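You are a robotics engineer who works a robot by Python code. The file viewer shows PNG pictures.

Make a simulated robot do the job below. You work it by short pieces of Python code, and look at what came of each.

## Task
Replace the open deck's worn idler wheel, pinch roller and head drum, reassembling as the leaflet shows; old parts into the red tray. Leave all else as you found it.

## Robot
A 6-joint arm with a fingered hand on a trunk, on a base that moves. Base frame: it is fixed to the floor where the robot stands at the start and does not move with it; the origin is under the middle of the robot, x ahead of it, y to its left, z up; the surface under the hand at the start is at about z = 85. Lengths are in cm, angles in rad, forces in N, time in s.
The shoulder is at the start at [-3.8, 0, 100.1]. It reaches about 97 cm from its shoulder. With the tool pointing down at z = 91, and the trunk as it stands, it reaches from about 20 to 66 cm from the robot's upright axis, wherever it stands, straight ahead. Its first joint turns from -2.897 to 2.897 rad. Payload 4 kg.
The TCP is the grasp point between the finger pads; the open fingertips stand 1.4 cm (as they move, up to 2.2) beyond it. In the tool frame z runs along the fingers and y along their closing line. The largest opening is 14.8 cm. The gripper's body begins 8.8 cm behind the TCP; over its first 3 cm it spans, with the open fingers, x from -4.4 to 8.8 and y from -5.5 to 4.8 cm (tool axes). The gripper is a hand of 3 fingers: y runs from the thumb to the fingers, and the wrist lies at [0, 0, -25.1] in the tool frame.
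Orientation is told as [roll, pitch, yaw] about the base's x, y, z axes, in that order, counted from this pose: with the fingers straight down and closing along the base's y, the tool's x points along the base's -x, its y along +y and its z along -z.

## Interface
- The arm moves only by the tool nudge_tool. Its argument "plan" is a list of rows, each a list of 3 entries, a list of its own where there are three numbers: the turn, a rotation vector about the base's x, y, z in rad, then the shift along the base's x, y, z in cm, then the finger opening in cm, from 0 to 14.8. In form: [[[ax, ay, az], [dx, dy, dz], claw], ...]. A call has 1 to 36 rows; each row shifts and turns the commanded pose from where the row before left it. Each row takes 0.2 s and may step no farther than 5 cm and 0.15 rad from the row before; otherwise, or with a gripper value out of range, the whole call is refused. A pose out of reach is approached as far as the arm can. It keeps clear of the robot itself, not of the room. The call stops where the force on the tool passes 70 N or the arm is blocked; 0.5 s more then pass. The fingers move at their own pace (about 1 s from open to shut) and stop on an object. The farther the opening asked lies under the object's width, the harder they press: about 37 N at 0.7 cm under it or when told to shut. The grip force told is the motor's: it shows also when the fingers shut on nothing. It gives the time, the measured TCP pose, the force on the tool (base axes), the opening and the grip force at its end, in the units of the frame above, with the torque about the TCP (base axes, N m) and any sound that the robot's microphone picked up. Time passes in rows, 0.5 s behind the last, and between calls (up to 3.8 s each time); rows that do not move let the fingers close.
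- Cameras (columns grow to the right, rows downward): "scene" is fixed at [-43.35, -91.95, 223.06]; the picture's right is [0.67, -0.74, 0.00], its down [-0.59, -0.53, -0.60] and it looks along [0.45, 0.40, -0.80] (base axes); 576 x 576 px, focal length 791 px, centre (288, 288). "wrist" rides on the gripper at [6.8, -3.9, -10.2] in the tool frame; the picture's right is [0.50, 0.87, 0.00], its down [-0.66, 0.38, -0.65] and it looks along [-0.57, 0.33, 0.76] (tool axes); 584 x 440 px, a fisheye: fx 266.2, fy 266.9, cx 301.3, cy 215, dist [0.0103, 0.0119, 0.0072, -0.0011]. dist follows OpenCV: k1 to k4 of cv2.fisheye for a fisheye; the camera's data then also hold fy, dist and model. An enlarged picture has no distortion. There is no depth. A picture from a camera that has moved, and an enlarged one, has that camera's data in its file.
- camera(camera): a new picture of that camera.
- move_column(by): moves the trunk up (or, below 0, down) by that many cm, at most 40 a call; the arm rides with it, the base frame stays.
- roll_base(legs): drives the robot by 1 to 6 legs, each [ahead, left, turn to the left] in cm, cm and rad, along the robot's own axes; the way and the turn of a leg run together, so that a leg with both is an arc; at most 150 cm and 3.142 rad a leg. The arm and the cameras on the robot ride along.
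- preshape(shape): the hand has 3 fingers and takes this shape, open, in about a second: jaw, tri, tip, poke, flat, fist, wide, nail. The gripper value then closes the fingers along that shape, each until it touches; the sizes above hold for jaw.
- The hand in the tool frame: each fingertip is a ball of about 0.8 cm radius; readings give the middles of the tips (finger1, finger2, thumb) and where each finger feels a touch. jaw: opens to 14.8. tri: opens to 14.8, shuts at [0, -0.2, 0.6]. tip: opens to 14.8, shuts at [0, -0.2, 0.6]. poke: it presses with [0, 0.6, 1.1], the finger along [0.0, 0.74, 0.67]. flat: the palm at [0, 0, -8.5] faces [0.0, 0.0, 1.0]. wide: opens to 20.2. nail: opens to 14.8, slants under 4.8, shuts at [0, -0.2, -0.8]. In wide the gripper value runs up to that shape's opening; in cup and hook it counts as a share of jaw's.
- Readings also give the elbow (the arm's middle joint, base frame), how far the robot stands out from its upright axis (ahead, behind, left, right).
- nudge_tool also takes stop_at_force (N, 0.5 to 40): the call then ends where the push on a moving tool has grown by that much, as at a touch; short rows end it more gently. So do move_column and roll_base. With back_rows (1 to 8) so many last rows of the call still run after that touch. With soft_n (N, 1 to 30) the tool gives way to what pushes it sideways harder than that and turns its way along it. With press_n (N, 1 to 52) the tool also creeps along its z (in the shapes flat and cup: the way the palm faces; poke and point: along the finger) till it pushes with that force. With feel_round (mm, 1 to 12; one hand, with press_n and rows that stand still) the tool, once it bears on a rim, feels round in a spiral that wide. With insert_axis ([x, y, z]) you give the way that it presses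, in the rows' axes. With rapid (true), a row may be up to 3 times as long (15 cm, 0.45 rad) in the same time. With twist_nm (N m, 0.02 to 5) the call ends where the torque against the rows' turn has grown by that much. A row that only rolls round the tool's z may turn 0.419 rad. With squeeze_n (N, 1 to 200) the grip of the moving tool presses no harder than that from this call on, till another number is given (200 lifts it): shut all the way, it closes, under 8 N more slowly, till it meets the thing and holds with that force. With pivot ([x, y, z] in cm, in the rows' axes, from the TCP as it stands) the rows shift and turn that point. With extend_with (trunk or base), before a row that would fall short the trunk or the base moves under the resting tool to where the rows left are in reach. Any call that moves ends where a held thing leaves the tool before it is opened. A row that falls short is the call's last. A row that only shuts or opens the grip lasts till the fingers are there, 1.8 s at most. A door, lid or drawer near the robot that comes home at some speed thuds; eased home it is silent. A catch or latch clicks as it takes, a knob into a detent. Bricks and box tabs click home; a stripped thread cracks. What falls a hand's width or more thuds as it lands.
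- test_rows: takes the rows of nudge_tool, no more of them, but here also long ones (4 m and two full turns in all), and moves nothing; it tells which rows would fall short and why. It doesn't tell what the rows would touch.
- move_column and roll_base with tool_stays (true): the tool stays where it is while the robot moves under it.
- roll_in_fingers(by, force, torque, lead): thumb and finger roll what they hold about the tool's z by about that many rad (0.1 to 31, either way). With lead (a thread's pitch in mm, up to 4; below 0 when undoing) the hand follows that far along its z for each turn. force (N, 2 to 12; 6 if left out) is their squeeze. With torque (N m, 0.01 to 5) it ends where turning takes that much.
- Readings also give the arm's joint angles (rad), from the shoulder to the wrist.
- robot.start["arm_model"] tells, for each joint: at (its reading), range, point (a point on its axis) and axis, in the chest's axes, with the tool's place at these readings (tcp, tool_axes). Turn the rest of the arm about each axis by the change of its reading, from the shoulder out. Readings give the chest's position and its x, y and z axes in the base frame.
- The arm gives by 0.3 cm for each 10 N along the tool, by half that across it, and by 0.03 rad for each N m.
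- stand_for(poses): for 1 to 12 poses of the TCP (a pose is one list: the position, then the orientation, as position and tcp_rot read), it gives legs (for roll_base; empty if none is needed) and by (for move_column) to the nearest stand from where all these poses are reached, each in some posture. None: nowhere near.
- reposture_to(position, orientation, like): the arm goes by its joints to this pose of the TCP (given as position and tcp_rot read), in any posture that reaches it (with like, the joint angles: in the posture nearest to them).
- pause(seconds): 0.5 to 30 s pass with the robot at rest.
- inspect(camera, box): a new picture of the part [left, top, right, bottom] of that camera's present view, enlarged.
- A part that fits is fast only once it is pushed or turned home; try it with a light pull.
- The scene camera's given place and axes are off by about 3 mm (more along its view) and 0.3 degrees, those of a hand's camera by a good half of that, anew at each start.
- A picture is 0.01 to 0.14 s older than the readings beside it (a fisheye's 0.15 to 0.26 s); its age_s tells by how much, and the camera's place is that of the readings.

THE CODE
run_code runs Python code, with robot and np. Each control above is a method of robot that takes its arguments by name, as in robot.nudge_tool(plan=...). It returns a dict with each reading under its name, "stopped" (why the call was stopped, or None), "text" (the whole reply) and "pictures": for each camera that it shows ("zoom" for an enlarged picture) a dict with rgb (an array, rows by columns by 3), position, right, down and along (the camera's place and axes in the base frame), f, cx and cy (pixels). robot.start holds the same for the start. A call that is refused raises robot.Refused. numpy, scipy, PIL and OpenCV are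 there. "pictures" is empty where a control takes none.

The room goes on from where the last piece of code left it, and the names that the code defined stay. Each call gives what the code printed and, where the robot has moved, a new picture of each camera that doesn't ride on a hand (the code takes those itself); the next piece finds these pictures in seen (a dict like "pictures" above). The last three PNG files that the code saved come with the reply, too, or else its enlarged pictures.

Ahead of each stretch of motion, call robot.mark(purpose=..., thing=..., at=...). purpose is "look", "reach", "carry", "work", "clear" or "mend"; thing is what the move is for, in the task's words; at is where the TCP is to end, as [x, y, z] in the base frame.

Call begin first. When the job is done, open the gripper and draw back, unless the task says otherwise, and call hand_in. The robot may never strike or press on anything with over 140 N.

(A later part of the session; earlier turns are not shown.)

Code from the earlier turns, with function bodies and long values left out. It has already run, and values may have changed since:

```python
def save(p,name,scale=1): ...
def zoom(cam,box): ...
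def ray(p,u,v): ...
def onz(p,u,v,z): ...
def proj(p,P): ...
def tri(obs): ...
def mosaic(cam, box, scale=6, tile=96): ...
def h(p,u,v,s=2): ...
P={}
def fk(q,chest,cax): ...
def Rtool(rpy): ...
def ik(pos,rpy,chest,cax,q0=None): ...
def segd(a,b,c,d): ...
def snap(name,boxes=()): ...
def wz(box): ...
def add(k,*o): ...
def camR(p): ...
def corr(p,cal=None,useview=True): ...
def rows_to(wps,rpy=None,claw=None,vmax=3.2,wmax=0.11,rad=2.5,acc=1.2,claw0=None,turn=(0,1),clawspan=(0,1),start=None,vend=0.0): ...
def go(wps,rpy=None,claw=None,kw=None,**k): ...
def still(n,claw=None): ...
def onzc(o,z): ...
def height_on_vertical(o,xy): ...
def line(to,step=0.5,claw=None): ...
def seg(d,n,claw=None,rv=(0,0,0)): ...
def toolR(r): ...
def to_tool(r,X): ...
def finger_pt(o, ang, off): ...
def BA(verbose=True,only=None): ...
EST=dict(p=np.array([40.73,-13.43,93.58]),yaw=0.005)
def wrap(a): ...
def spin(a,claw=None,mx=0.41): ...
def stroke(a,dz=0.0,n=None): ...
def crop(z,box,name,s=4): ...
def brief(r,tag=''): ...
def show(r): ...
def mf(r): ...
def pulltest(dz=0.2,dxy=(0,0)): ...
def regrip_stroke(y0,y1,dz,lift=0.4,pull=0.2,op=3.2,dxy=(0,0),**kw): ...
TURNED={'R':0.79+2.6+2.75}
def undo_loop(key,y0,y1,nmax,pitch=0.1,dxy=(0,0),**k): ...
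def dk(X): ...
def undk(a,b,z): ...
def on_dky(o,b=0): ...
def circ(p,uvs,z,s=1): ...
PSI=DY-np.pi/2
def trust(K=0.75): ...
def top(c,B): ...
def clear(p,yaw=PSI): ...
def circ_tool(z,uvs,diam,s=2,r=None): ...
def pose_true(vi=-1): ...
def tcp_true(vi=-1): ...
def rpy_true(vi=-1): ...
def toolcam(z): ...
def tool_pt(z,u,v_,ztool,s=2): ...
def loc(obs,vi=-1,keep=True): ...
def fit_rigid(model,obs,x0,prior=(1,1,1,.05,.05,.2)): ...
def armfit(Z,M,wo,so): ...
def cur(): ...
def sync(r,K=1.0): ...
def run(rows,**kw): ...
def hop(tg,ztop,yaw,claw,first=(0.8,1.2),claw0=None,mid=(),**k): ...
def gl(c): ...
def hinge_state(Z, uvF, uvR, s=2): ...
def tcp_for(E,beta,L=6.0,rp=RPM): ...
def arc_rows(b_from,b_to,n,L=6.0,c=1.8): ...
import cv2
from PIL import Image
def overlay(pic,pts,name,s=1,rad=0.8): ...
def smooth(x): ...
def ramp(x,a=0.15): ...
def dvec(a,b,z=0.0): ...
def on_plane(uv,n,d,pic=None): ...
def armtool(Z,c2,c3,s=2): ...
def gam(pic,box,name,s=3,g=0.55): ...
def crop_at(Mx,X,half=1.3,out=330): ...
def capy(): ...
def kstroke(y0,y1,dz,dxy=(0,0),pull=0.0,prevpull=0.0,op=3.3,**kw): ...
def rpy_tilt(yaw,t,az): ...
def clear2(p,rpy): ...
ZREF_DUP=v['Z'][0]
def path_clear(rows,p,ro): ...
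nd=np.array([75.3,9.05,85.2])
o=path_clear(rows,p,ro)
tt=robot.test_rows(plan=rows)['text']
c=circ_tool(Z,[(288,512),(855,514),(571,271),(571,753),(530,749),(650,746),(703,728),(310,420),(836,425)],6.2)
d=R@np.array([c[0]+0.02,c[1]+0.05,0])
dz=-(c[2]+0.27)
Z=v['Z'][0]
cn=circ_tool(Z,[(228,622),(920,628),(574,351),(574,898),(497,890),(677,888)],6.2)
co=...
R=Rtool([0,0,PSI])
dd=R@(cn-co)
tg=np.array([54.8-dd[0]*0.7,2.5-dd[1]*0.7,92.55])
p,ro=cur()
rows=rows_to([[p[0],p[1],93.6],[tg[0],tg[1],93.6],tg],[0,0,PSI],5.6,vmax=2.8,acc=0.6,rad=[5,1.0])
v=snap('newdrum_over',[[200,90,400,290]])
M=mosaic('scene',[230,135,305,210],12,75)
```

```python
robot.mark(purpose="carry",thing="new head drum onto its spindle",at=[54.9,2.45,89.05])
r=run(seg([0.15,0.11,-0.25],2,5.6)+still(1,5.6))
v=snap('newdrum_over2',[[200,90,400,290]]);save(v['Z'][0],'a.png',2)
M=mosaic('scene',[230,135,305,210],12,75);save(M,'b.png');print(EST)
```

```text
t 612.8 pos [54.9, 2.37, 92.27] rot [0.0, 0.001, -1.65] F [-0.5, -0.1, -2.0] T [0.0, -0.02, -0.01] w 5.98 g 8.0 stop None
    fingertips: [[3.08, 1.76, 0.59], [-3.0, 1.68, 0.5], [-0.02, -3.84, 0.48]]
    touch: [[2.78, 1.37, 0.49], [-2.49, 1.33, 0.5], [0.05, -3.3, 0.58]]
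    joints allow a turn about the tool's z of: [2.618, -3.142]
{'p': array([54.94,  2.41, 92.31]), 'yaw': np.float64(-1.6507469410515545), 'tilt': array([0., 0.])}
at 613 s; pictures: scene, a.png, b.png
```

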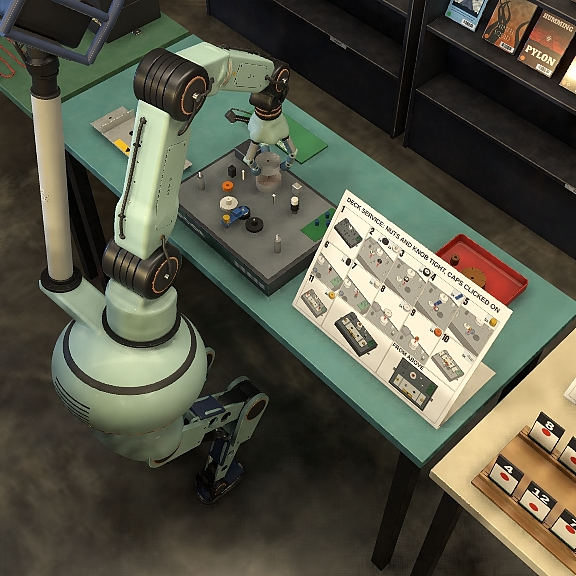

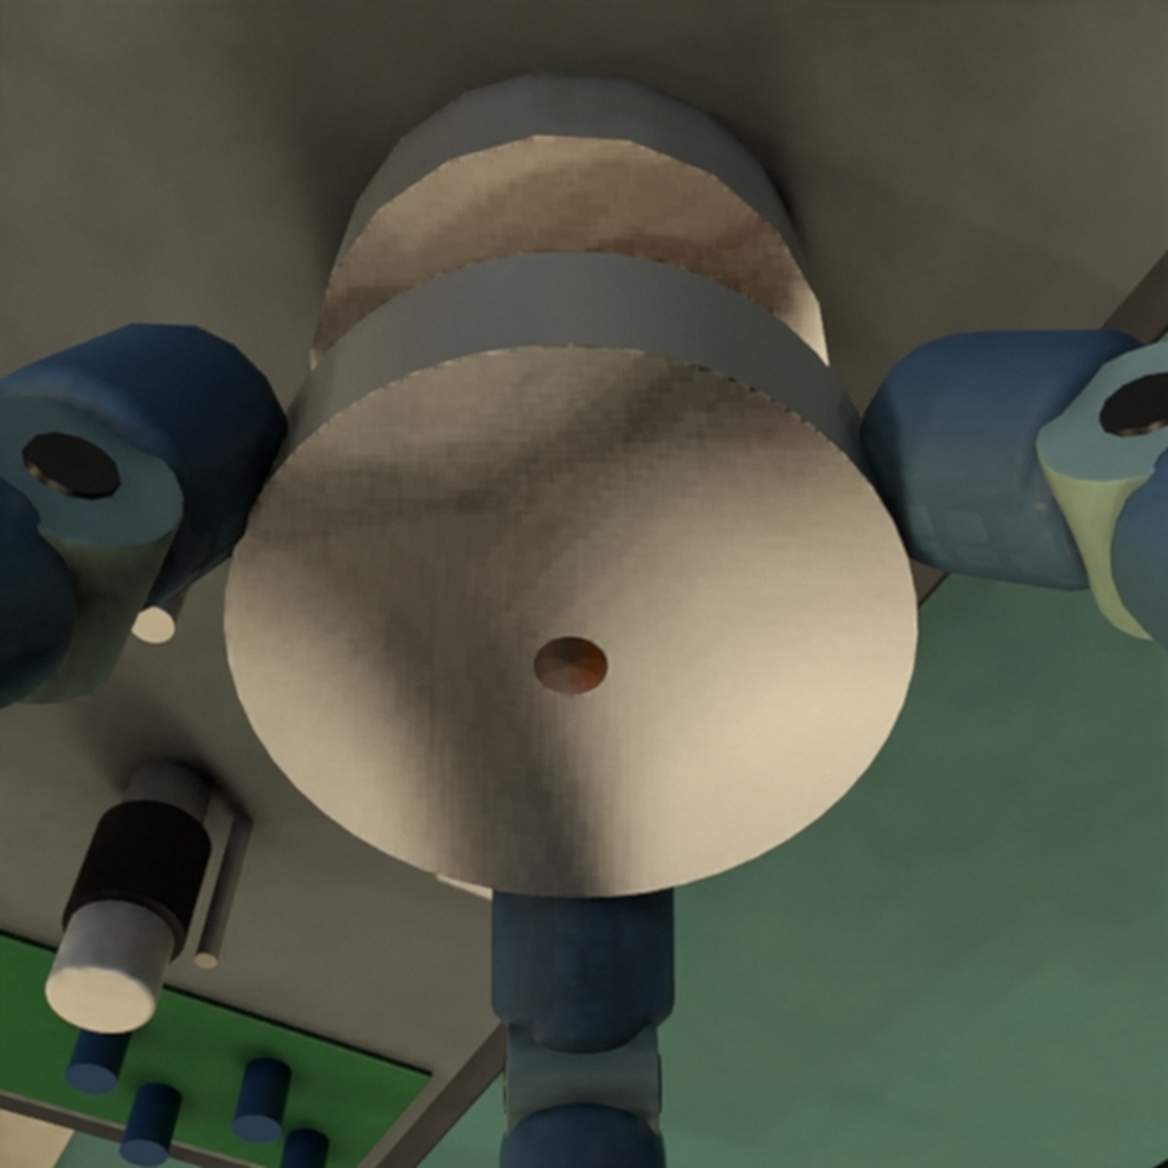

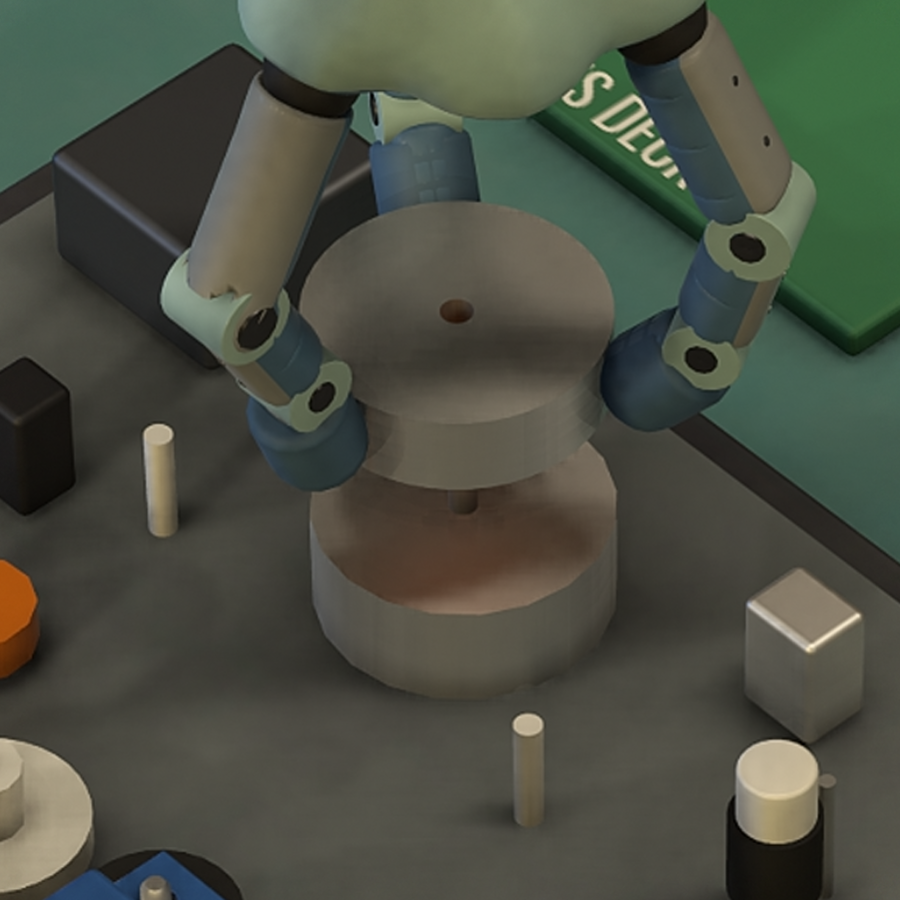

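```python
r=run(seg([0.01,-0.08,-0.1],1,5.6)+seg([0,0,-0.9],4,5.6)+seg([0,0,-1.8],4,5.6)+seg([0,0,-0.75],4,5.6),stop_at_force=3.5)
v=snap('newdrum_on',[[200,90,400,290]]);save(v['Z'][0],'a.png',2)
M=mosaic('scene',[230,135,305,210],12,75);save(M,'b.png');print(EST)
```

```text
t 614.9 pos [54.87, 2.25, 90.68] rot [0.0, 0.001, -1.65] F [0.7, -0.4, -0.9] T [-0.03, -0.01, 0.0] w 5.99 g 7.9 stop stopped in row 8: the force on the tool changed by as much as was asked; the commanded pose now lies on the row's line, as far along as the tool got
    fingertips: [[3.18, 1.77, 0.52], [-2.91, 1.74, 0.43], [0.02, -3.83, 0.61]]
    touch: [[2.74, 1.45, 0.51], [-2.44, 1.27, 0.48], [0.08, -3.31, 0.58]]
    joints allow a turn about the tool's z of: [2.618, -3.142]
    stopped in row 8: the force on the tool changed by as much as was asked; the commanded pose now lies on the row's line, as far along as the tool got
{'p': array([54.87,  2.25, 90.68]), 'yaw': np.float64(-1.6500000000000001), 'tilt': array([0., 0.])}
at 615 s; pictures: scene, a.png, b.png
```

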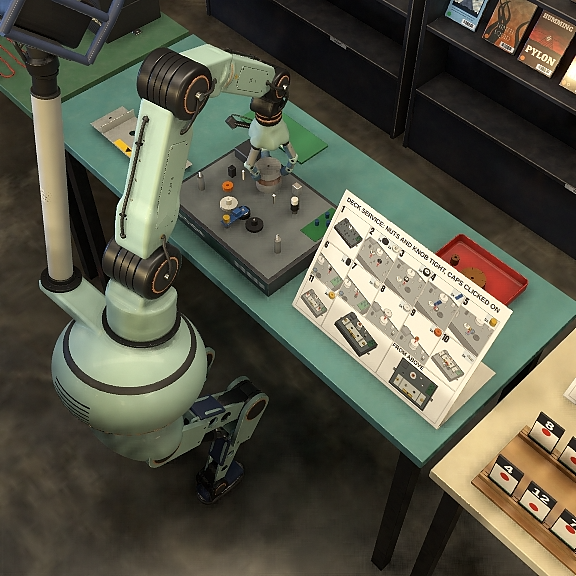

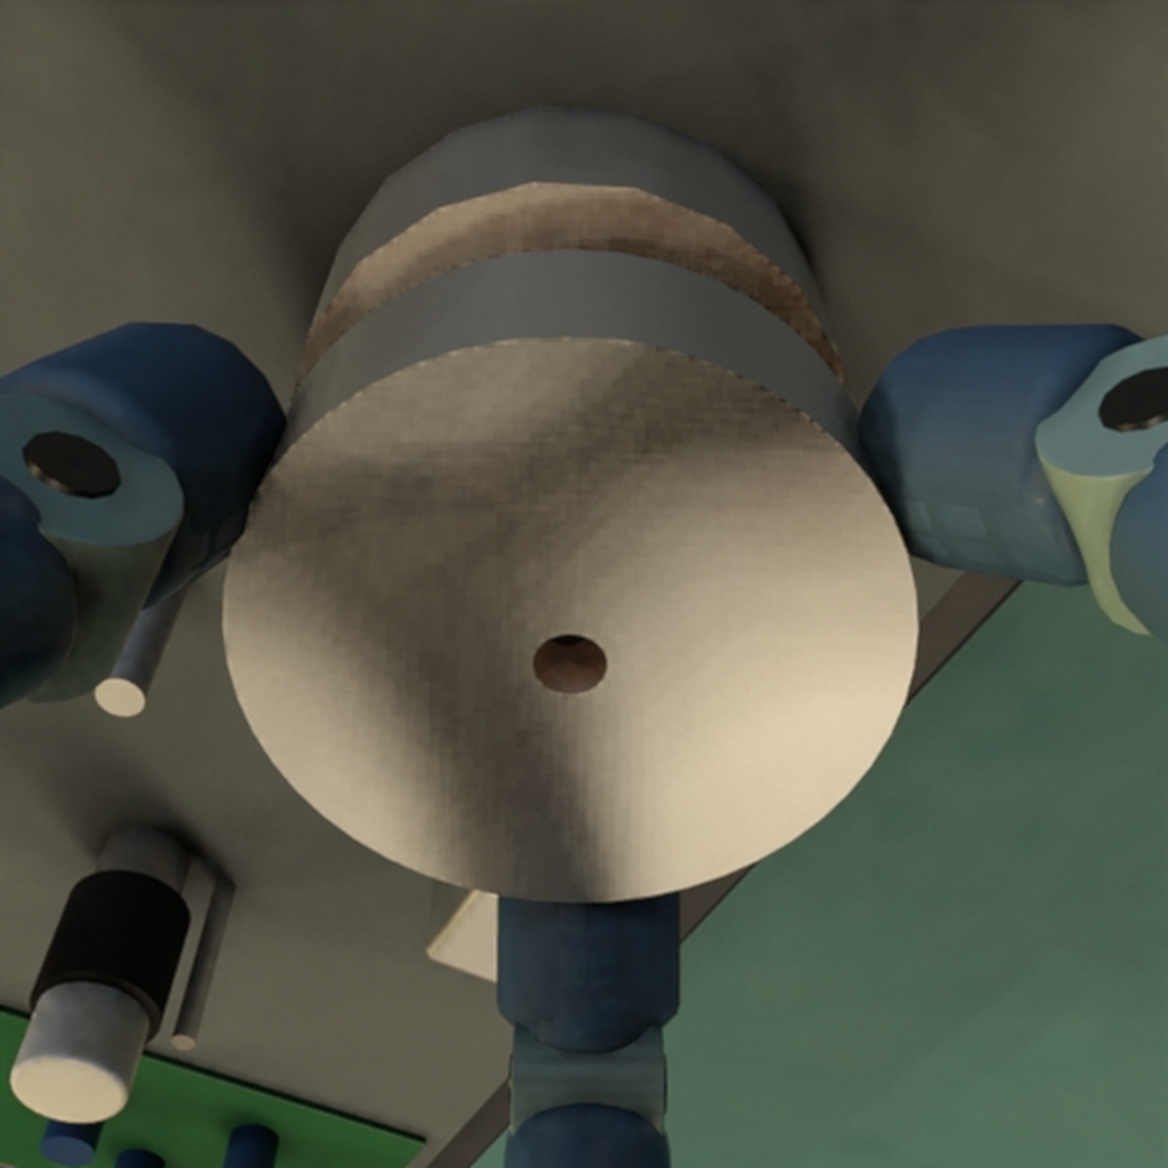

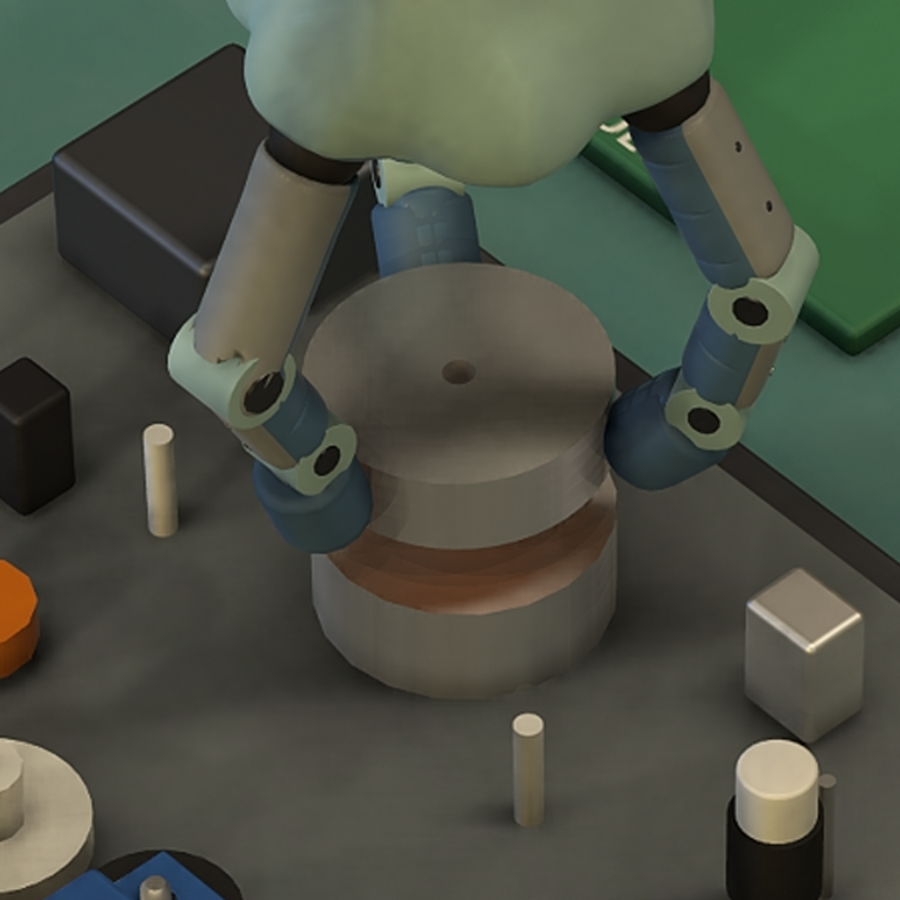

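```python
r=run(still(1,5.6)+seg([0,0.02,-1.85],12,5.6),stop_at_force=6,squeeze_n=3.5)
v=snap('newdrum_on2',[[200,90,400,290]]);save(v['Z'][0],'a.png',2)
M=mosaic('scene',[230,135,305,210],12,75);save(M,'b.png');print(EST)
```

```text
t 617.8 pos [55.02, 2.27, 88.97] rot [0.002, 0.001, -1.65] F [-0.5, 0.2, 0.7] T [0.02, 0.01, 0.02] w 6.03 g 3.7 stop None
    fingertips: [[3.16, 1.85, 0.58], [-3.03, 1.81, 0.5], [0.02, -3.83, 0.61]]
    touch: [[2.78, 1.42, 0.56], [-2.46, 1.3, 0.45], [0.21, -3.35, 0.6]]
    joints allow a turn about the tool's z of: [2.618, -3.142]
{'p': array([54.93,  2.27, 88.89]), 'yaw': np.float64(-1.6500000000000001), 'tilt': array([0., 0.])}
at 618 s; pictures: scene, a.png, b.png
```

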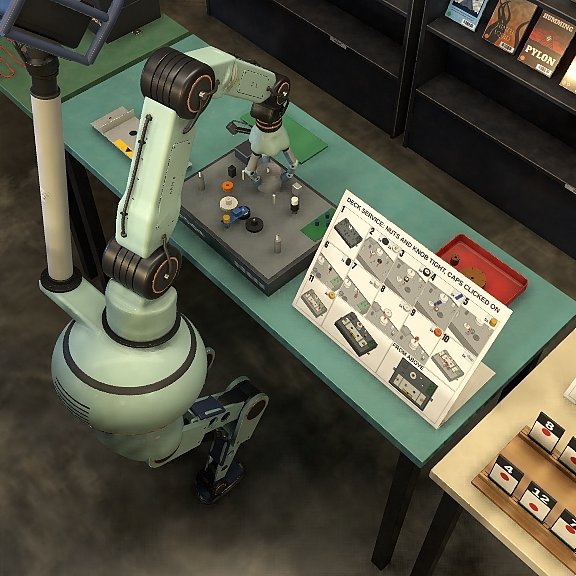

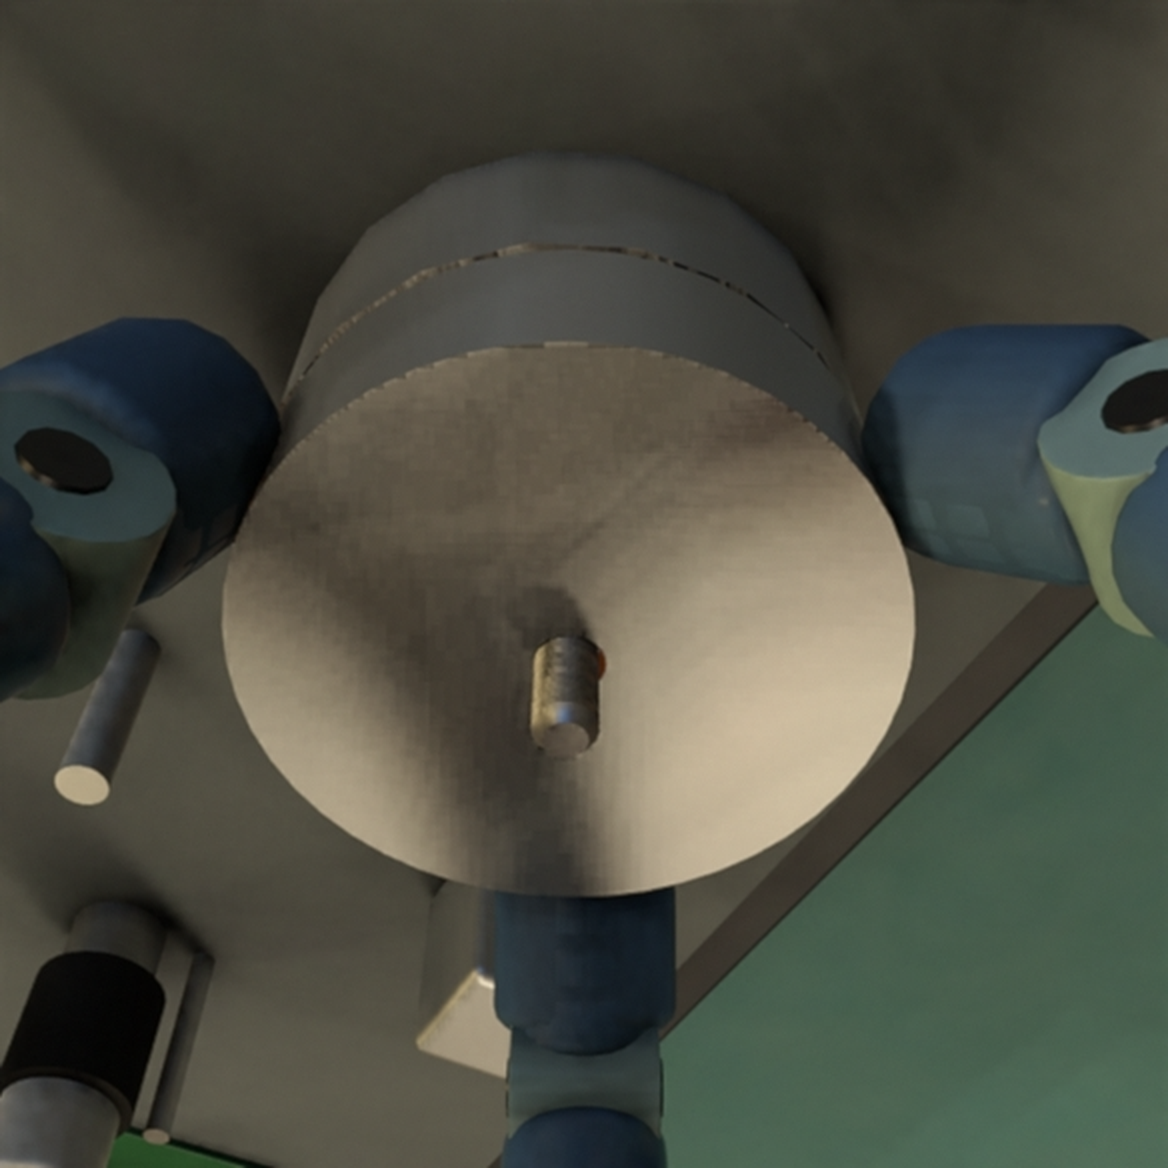

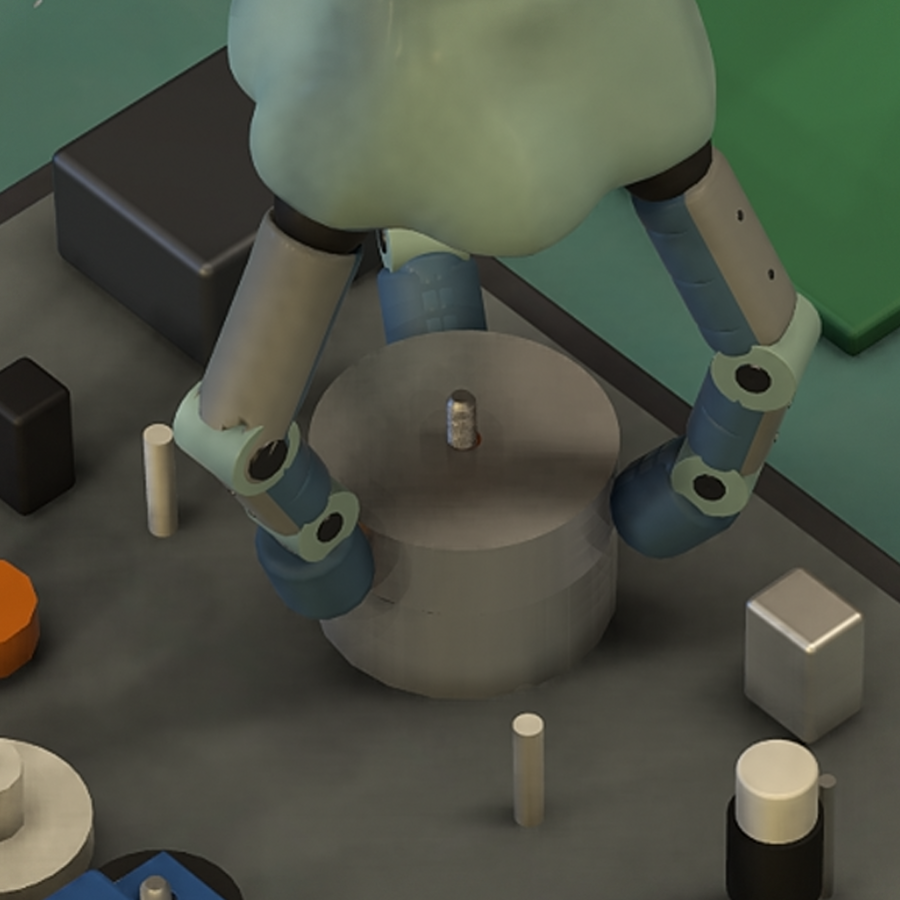

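```python
robot.mark(purpose="clear",thing="new head drum on its spindle",at=[54.9,2.3,92.8])
r=run(still(1,6.4)+still(2,7.0))
if not r.get('touch'):
    kp=P['knobpark'];tg=np.array([kp[0]-0.03,kp[1],88.6])
    robot.mark(purpose="reach",thing="orange knob",at=tg.tolist())
    r=run(hop(tg,92.9,PSI,3.5,first=(0.8,1.4),rad=[0.8,2.0],vmax=2.2,clawspan=(0.1,0.7)))
    v=snap('knob_hover2',[[220,110,380,270]]);save(v['Z'][0],'a.png',2)
    M=mosaic('scene',[205,140,305,240],9,75);save(M,'b.png');print(EST)
```

```text
t 619.0 pos [54.99, 2.23, 88.83] rot [0.002, 0.001, -1.65] F [-0.5, 0.5, -0.4] T [0.0, -0.02, 0.03] w 7.01 g 0.0 stop None
    mean force: [-0.04, -0.14, 0.19]
    fingertips: [[3.62, 2.05, 0.57], [-3.57, 2.09, 0.5], [-0.04, -4.23, 0.58]]
    joints allow a turn about the tool's z of: [2.618, -3.142]
t 621.7 pos [46.85, 8.72, 88.77] rot [0.002, 0.001, -1.65] F [0.2, -0.4, 0.2] T [0.02, 0.0, -0.03] w 3.54 g 0.1 stop None
    fingertips: [[2.06, 1.34, 0.63], [-2.19, 1.37, 0.65], [0.03, -2.51, 0.56]]
    joints allow a turn about the tool's z of: [2.443, -3.491]
{'p': array([46.85,  8.65, 88.67]), 'yaw': np.float64(-1.6512421908222519), 'tilt': array([0., 0.])}
at 622 s; pictures: scene, a.png, b.png
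```

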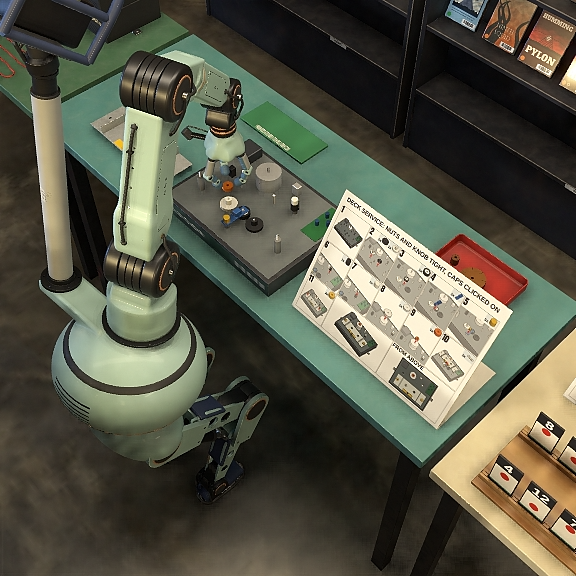

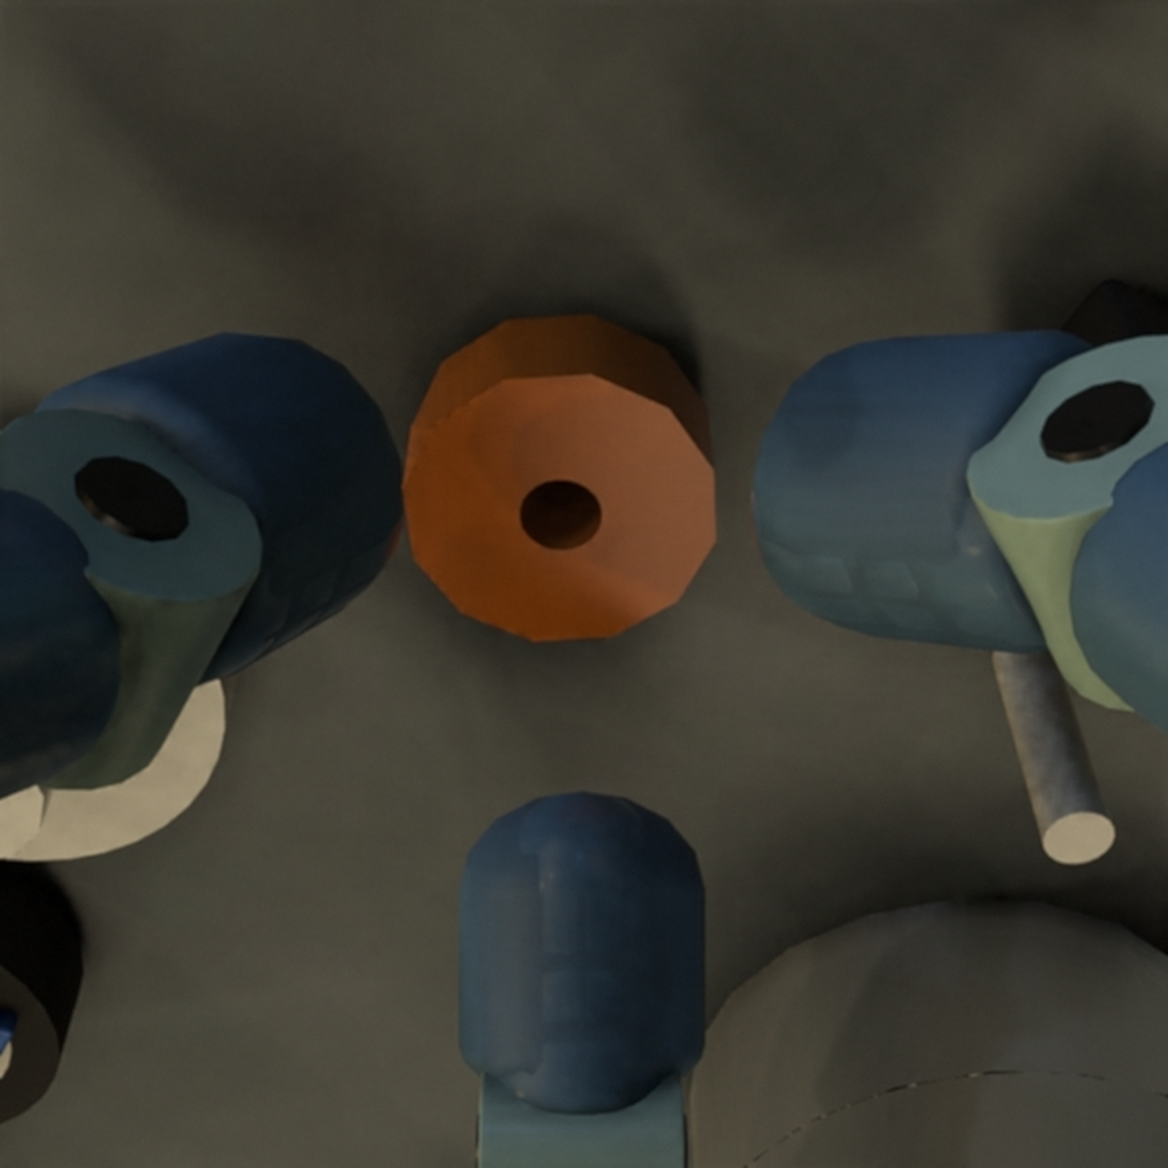

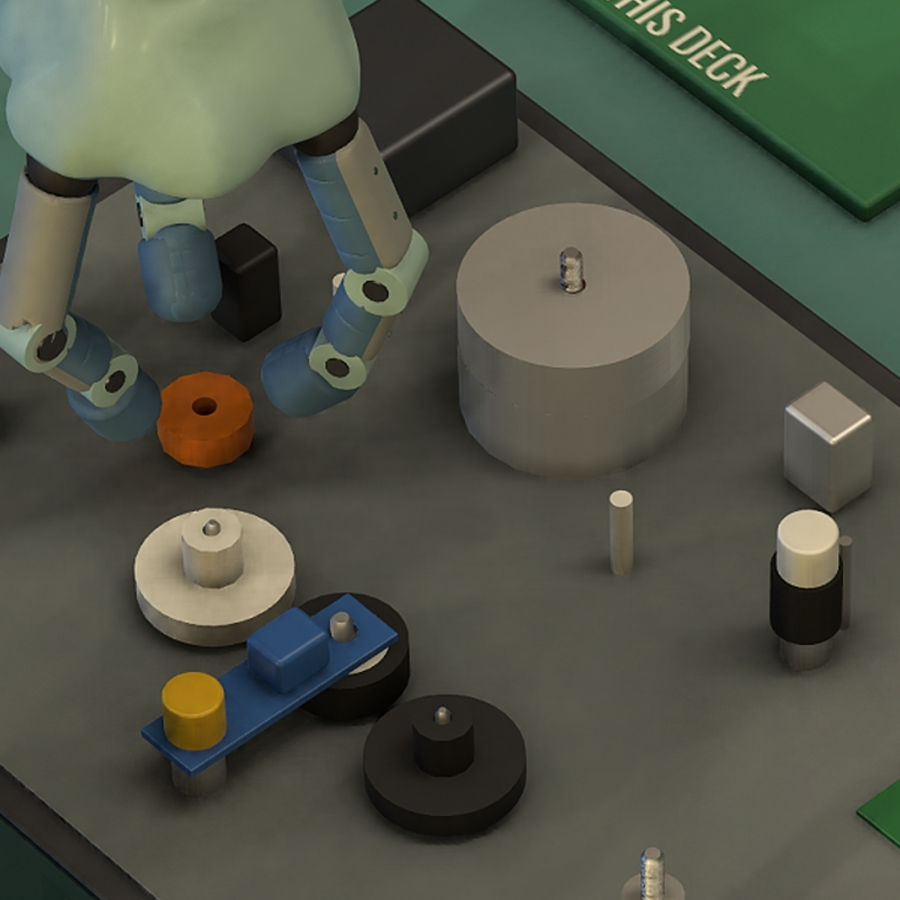

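```python
Z=v['Z'][0]
c=circ_tool(Z,[(403,484),(412,559),(458,611),(531,641),(610,637),(678,601),(716,540),(714,469),(667,406),(588,374),(501,379)],2.6);c2=tool_pt(Z,561,514,2.15);print(c,c2)
R=Rtool([0,0,PSI]);cc=0.5*(c+c2);d=R@np.array([cc[0],cc[1]+0.03,0]);print(d)
r=run(seg([d[0],d[1],-0.6],1,3.4)+seg([0,0,-0.9],2,3.4)+seg([0,0,-0.8],5,3.4),stop_at_force=3.5)
r=run(still(1,3.0)+still(1,2.6)+still(3,2.15),squeeze_n=4.5)
robot.mark(purpose="carry",thing="orange knob onto the drum's stud",at=[54.78,2.42,91.2])
r=run(seg([0,0,0.3],1,2.15)+seg([0,0,0.6],1,2.15))
if r.get('touch') and r['grip_width']>2.2:
    p,ro=cur();tg=np.array([54.8,2.42,92.3])
    r=run(rows_to([[p[0],p[1],93.0],[tg[0],tg[1],93.0],tg],[0,0,PSI],2.15,rad=[2.0,0.6],vmax=1.7,acc=0.45)+still(1,2.15))
v=snap('knob_over',[[220,110,380,270]]);save(v['Z'][0],'a.png',2)
M=mosaic('scene',[230,135,305,210],12,75);save(M,'b.png');print(EST)
```

```text
[-0.12 -0.06  2.09] [-0.14 -0.05  2.15]
[-0.04 -0.13  0.  ]
t 624.1 pos [46.7, 8.57, 86.51] rot [0.002, -0.001, -1.65] F [-0.1, 0.1, 1.9] T [-0.04, -0.03, 0.02] w 3.59 g 0.0 stop stopped in row 8: the force on the tool changed by as much as was asked; the commanded pose now lies on the row's line, as far along as the tool got
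    fingertips: [[2.2, 1.26, 0.64], [-2.19, 1.37, 0.65], [0.03, -2.51, 0.56]]
    touch: [-, [-2.01, 1.05, 1.44], -]
    joints allow a turn about the tool's z of: [2.443, -3.491]
    stopped in row 8: the force on the tool changed by as much as was asked; the commanded pose now lies on the row's line, as far along as the tool got
t 625.8 pos [46.71, 8.58, 86.5] rot [0.002, 0.001, -1.65] F [-0.8, 0.8, 0.0] T [-0.03, 0.03, 0.01] w 2.66 g 4.7 stop None
    mean force: [0.0, -0.03, 0.17]
    fingertips: [[1.61, 0.92, 0.48], [-1.5, 0.92, 0.42], [-0.06, -2.0, 0.48]]
    touch: [[1.07, 0.48, 0.5], [-1.1, 0.35, 0.51], [-0.05, -1.35, 0.45]]
    joints allow a turn about the tool's z of: [2.443, -3.491]
t 626.6 pos [46.68, 8.63, 87.42] rot [0.002, 0.001, -1.65] F [-0.3, -0.2, 0.5] T [0.02, 0.0, 0.0] w 2.61 g 4.8 stop None
    fingertips: [[1.61, 0.92, 0.48], [-1.5, 0.92, 0.42], [-0.06, -2.0, 0.48]]
    touch: [[1.15, 0.43, 0.46], [-1.08, 0.47, 0.53], [0.07, -1.41, 0.47]]
    joints allow a turn about the tool's z of: [2.443, -3.491]
t 629.6 pos [55.08, 2.48, 92.46] rot [-0.005, 0.001, -1.655] F [0.6, -0.5, -0.3] T [0.0, -0.01, 0.01] w 2.61 g 4.0 stop None
    fingertips: [[1.61, 0.82, 0.46], [-1.5, 0.92, 0.42], [-0.06, -2.0, 0.48]]
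    touch: [[1.11, 0.45, 0.53], [-1.13, 0.36, 0.47], [-0.05, -1.36, 0.48]]
    joints allow a turn about the tool's z of: [2.618, -3.142]
{'p': array([54.91,  2.44, 92.36]), 'yaw': np.float64(-1.653242190822252), 'tilt': array([-0.01,  0.  ])}
at 630 s; pictures: scene, a.png, b.png
```

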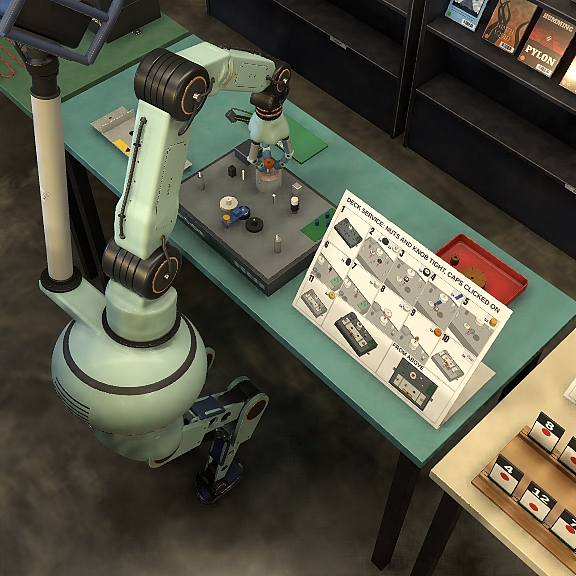

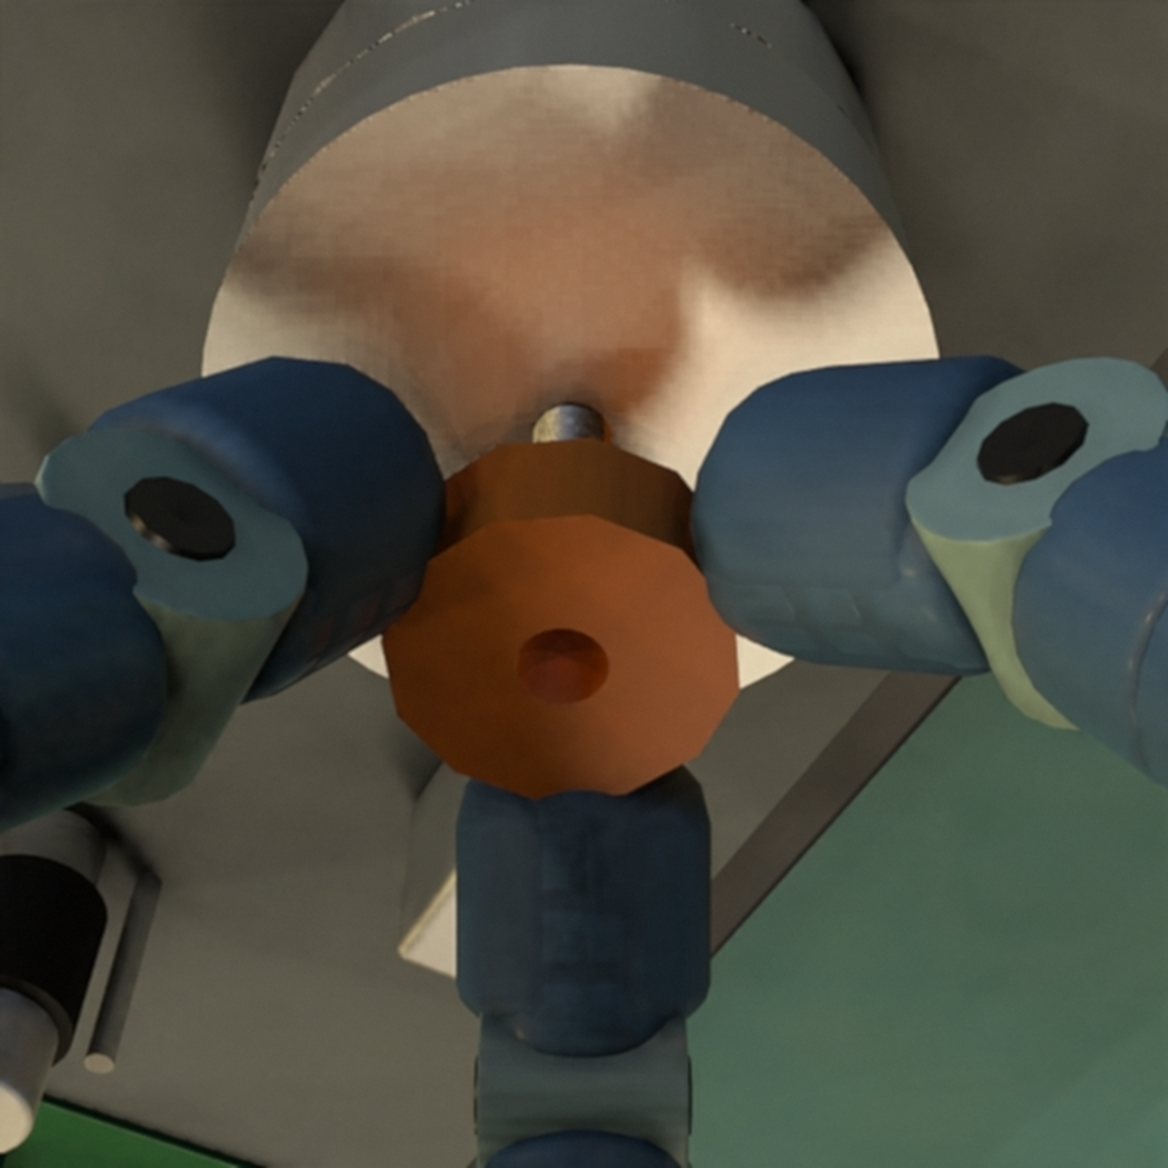

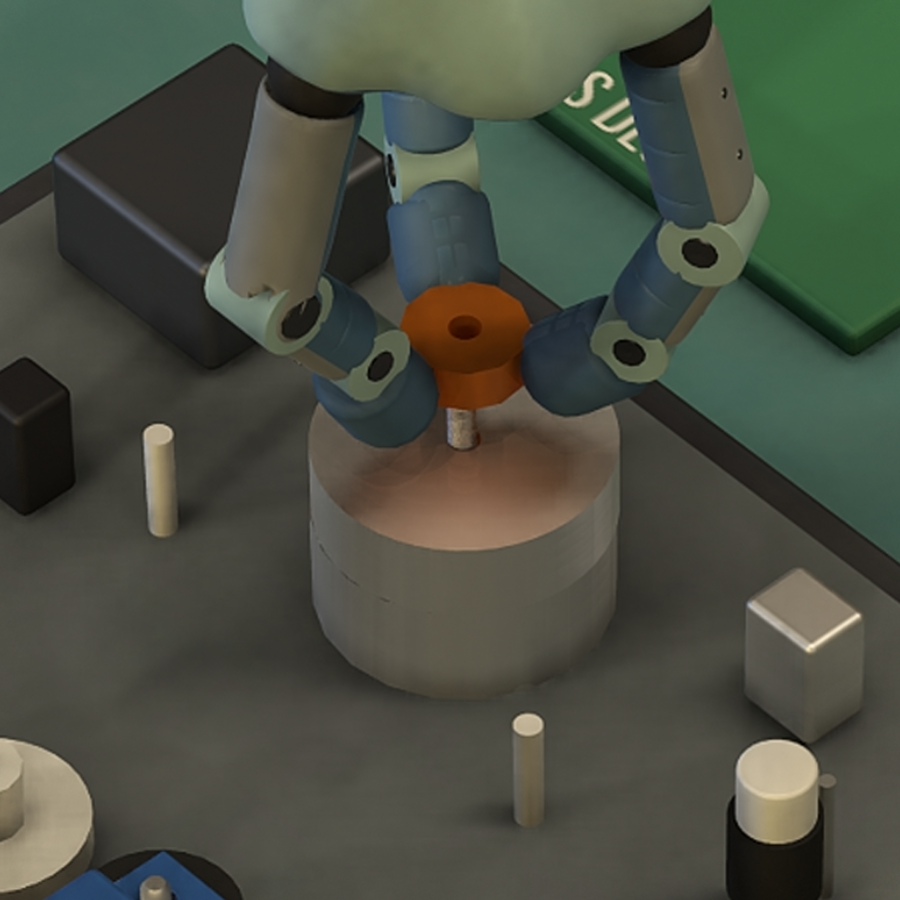

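```python
r=run(seg([-0.06,0.055,-0.2],1,2.15)+still(1,2.15)+seg([0,0,-1.5],10,2.15),stop_at_force=2.5)
v=snap('knob_on',[[220,110,380,270]]);save(v['Z'][0],'a.png',2)
M=mosaic('scene',[230,135,305,210],12,75);save(M,'b.png');print(EST)
```

```text
t 632.3 pos [54.74, 2.38, 90.87] rot [-0.005, 0.001, -1.655] F [0.2, 0.2, -1.2] T [-0.03, 0.01, 0.04] w 2.6 g 4.0 stop stopped in row 11: the force on the tool changed by as much as was asked; the commanded pose now lies on the row's line, as far along as the tool got
    fingertips: [[1.61, 0.82, 0.46], [-1.5, 0.92, 0.42], [-0.06, -2.0, 0.48]]
    touch: [[1.12, 0.46, 0.42], [-1.04, 0.48, 0.55], [0.03, -1.32, 0.52]]
    joints allow a turn about the tool's z of: [2.618, -3.142]
    stopped in row 11: the force on the tool changed by as much as was asked; the commanded pose now lies on the row's line, as far along as the tool got
{'p': array([54.74,  2.38, 90.87]), 'yaw': np.float64(-1.655), 'tilt': array([-0.01,  0.  ])}
at 632 s; pictures: scene, a.png, b.png
```

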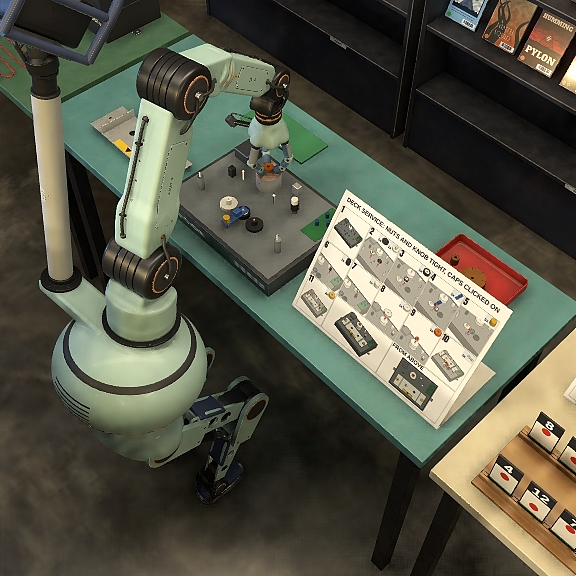

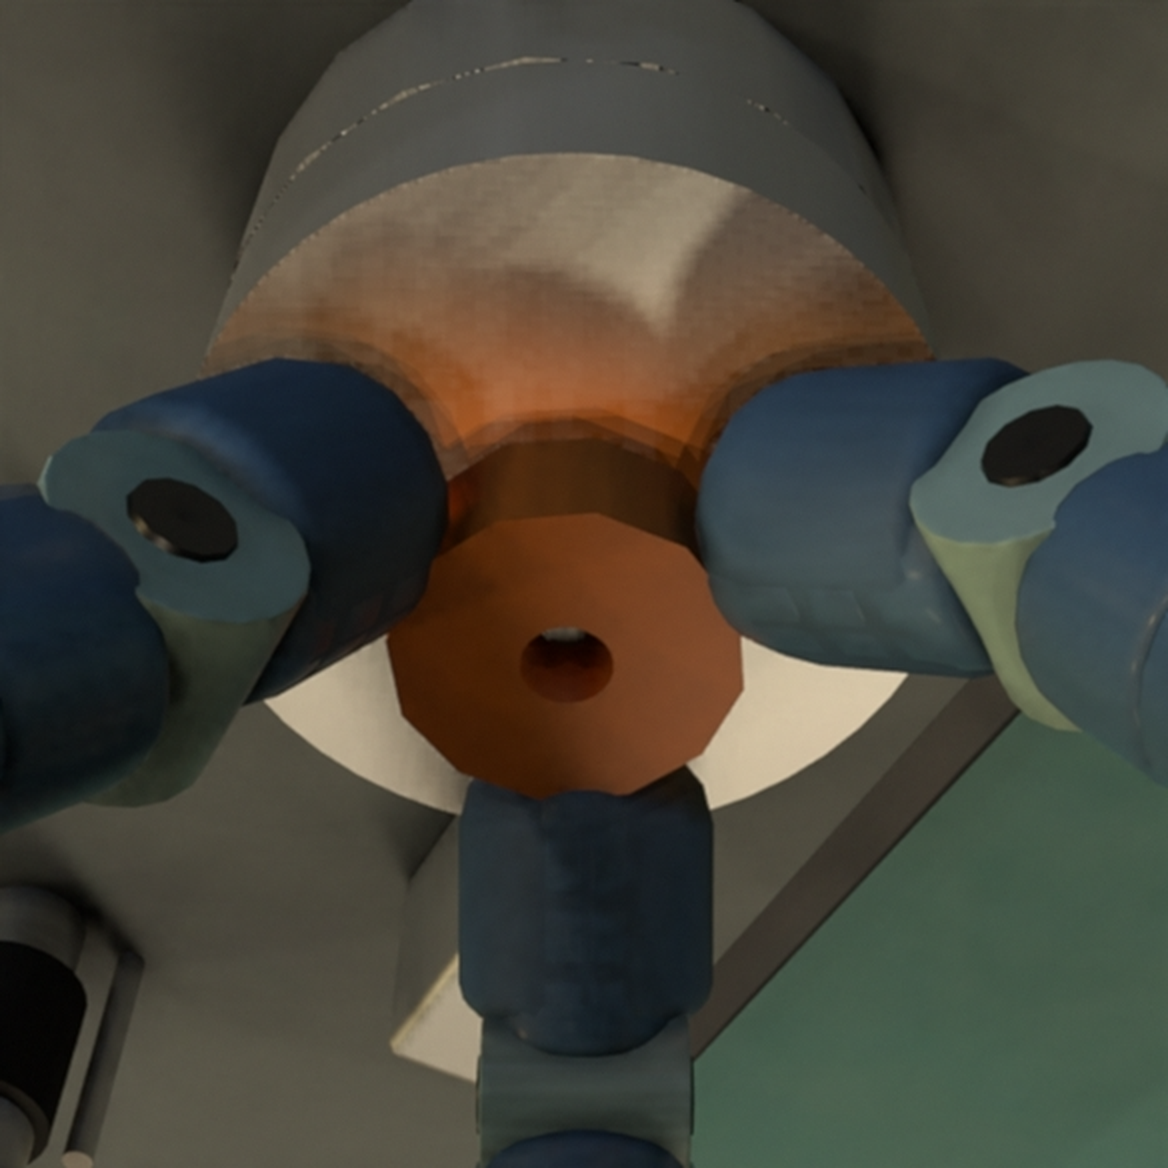

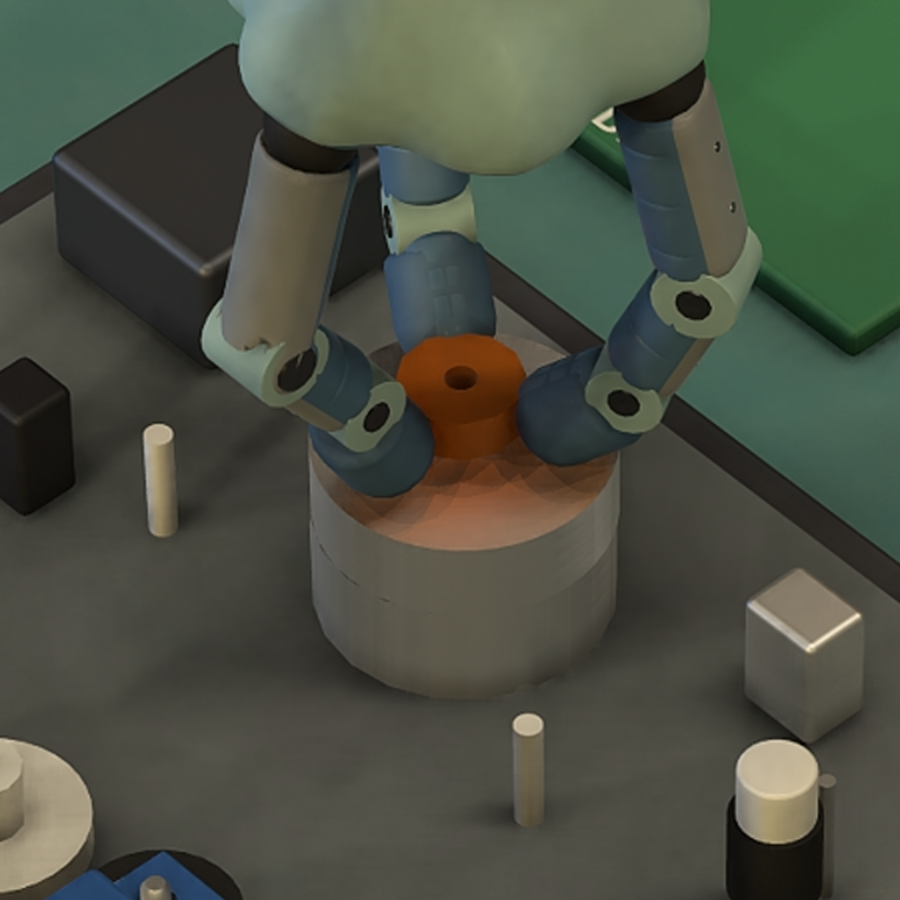

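```python
robot.mark(purpose="work",thing="orange knob: screw it tight",at=[54.74,2.4,90.75])
def turnrows(a,claw,step=0.38):
    n=int(np.ceil(abs(a)/step+0.8));w=np.ones(n);w[0]=w[-1]=0.6;w=w/w.sum()*a
    return [[[0,0,float(x)],[0,0,0],float(claw)] for x in w]
def rewind(y0,dz,claw=1.9,op=3.3,lift=0.15,dxy=(0,0)):
    return still(1,op)+seg([0,0,lift],1,op)+spin(y0-EST['yaw'],op)+seg([dxy[0],dxy[1],-lift+dz],1,2.7)+still(2,claw)
TURNED['Kon']=0
y0=EST['yaw']
r=run(seg([0,0,-0.07],1,2.15)+turnrows(-4.28-y0,2.15),twist_nm=0.09);TURNED['Kon']+=y0-EST['yaw']
za=snap('knob_on1',[[220,110,380,270]])['Z'][0];zb=za
if not r['stopped']:
    r=run(rewind(1.48,-0.03),squeeze_n=8)
    y0=EST['yaw'];r=run(turnrows(-4.28-y0,1.9),twist_nm=0.09);TURNED['Kon']+=y0-EST['yaw']
    zb=snap('knob_on2',[[220,110,380,270]])['Z'][0]
Image.fromarray(cv2.resize(np.hstack([z['rgb'][200:440,170:410] for z in (za,zb)]),None,fx=2.5,fy=2.5,interpolation=cv2.INTER_CUBIC)).save('a.png')
M=mosaic('scene',[230,135,305,210],12,75);save(M,'b.png');print(EST,TURNED)
```

```text
t 634.5 pos [54.63, 2.3, 90.94] rot [-0.005, 0.005, 2.001] F [-4.5, -0.5, -0.3] T [-0.04, 0.01, 0.01] w 2.59 g 4.9 stop None
    fingertips: [[1.45, 0.98, 0.57], [-1.71, 0.95, 0.48], [-0.02, -1.9, 0.51]]
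    touch: [[1.15, 0.44, 0.49], [-1.09, 0.56, 0.48], [0.02, -1.25, 0.46]]
    joints allow a turn about the tool's z of: [0.0, -5.76]
t 639.6 pos [54.85, 2.39, 90.89] rot [-0.005, 0.0, 1.477] F [-1.6, -0.3, -0.3] T [0.01, 0.03, -0.02] w 2.6 g 8.5 stop None
    mean force: [-1.64, -0.24, -0.05]
    fingertips: [[1.54, 0.91, 0.53], [-1.59, 0.96, 0.44], [0.0, -1.66, 0.41]]
    touch: [[0.96, 0.68, 0.47], [-1.05, 0.54, 0.51], [-0.13, -1.18, 0.36]]
    joints allow a turn about the tool's z of: [5.76, 0.0]
t 643.8 pos [54.88, 2.41, 90.92] rot [-0.007, 0.003, 2.004] F [-0.8, 0.3, -2.0] T [-0.01, 0.03, 0.0] w 2.55 g 7.6 stop None
    fingertips: [[1.43, 0.93, 0.49], [-1.7, 0.94, 0.39], [0.0, -1.66, 0.41]]
    touch: [[0.97, 0.81, 0.5], [-1.22, 0.65, 0.5], [-0.06, -1.13, 0.39]]
    joints allow a turn about the tool's z of: [0.0, -5.76]
{'p': array([54.82,  2.39, 90.86]), 'yaw': np.float64(-4.2796741228718345), 'tilt': array([-0.01,  0.  ])} {'R': 19.89, 'L': np.float64(21.756095872000003), 'K': 22.0, 'Kon': np.float64(8.383474122871835)}
at 644 s; pictures: scene, a.png, b.png
```

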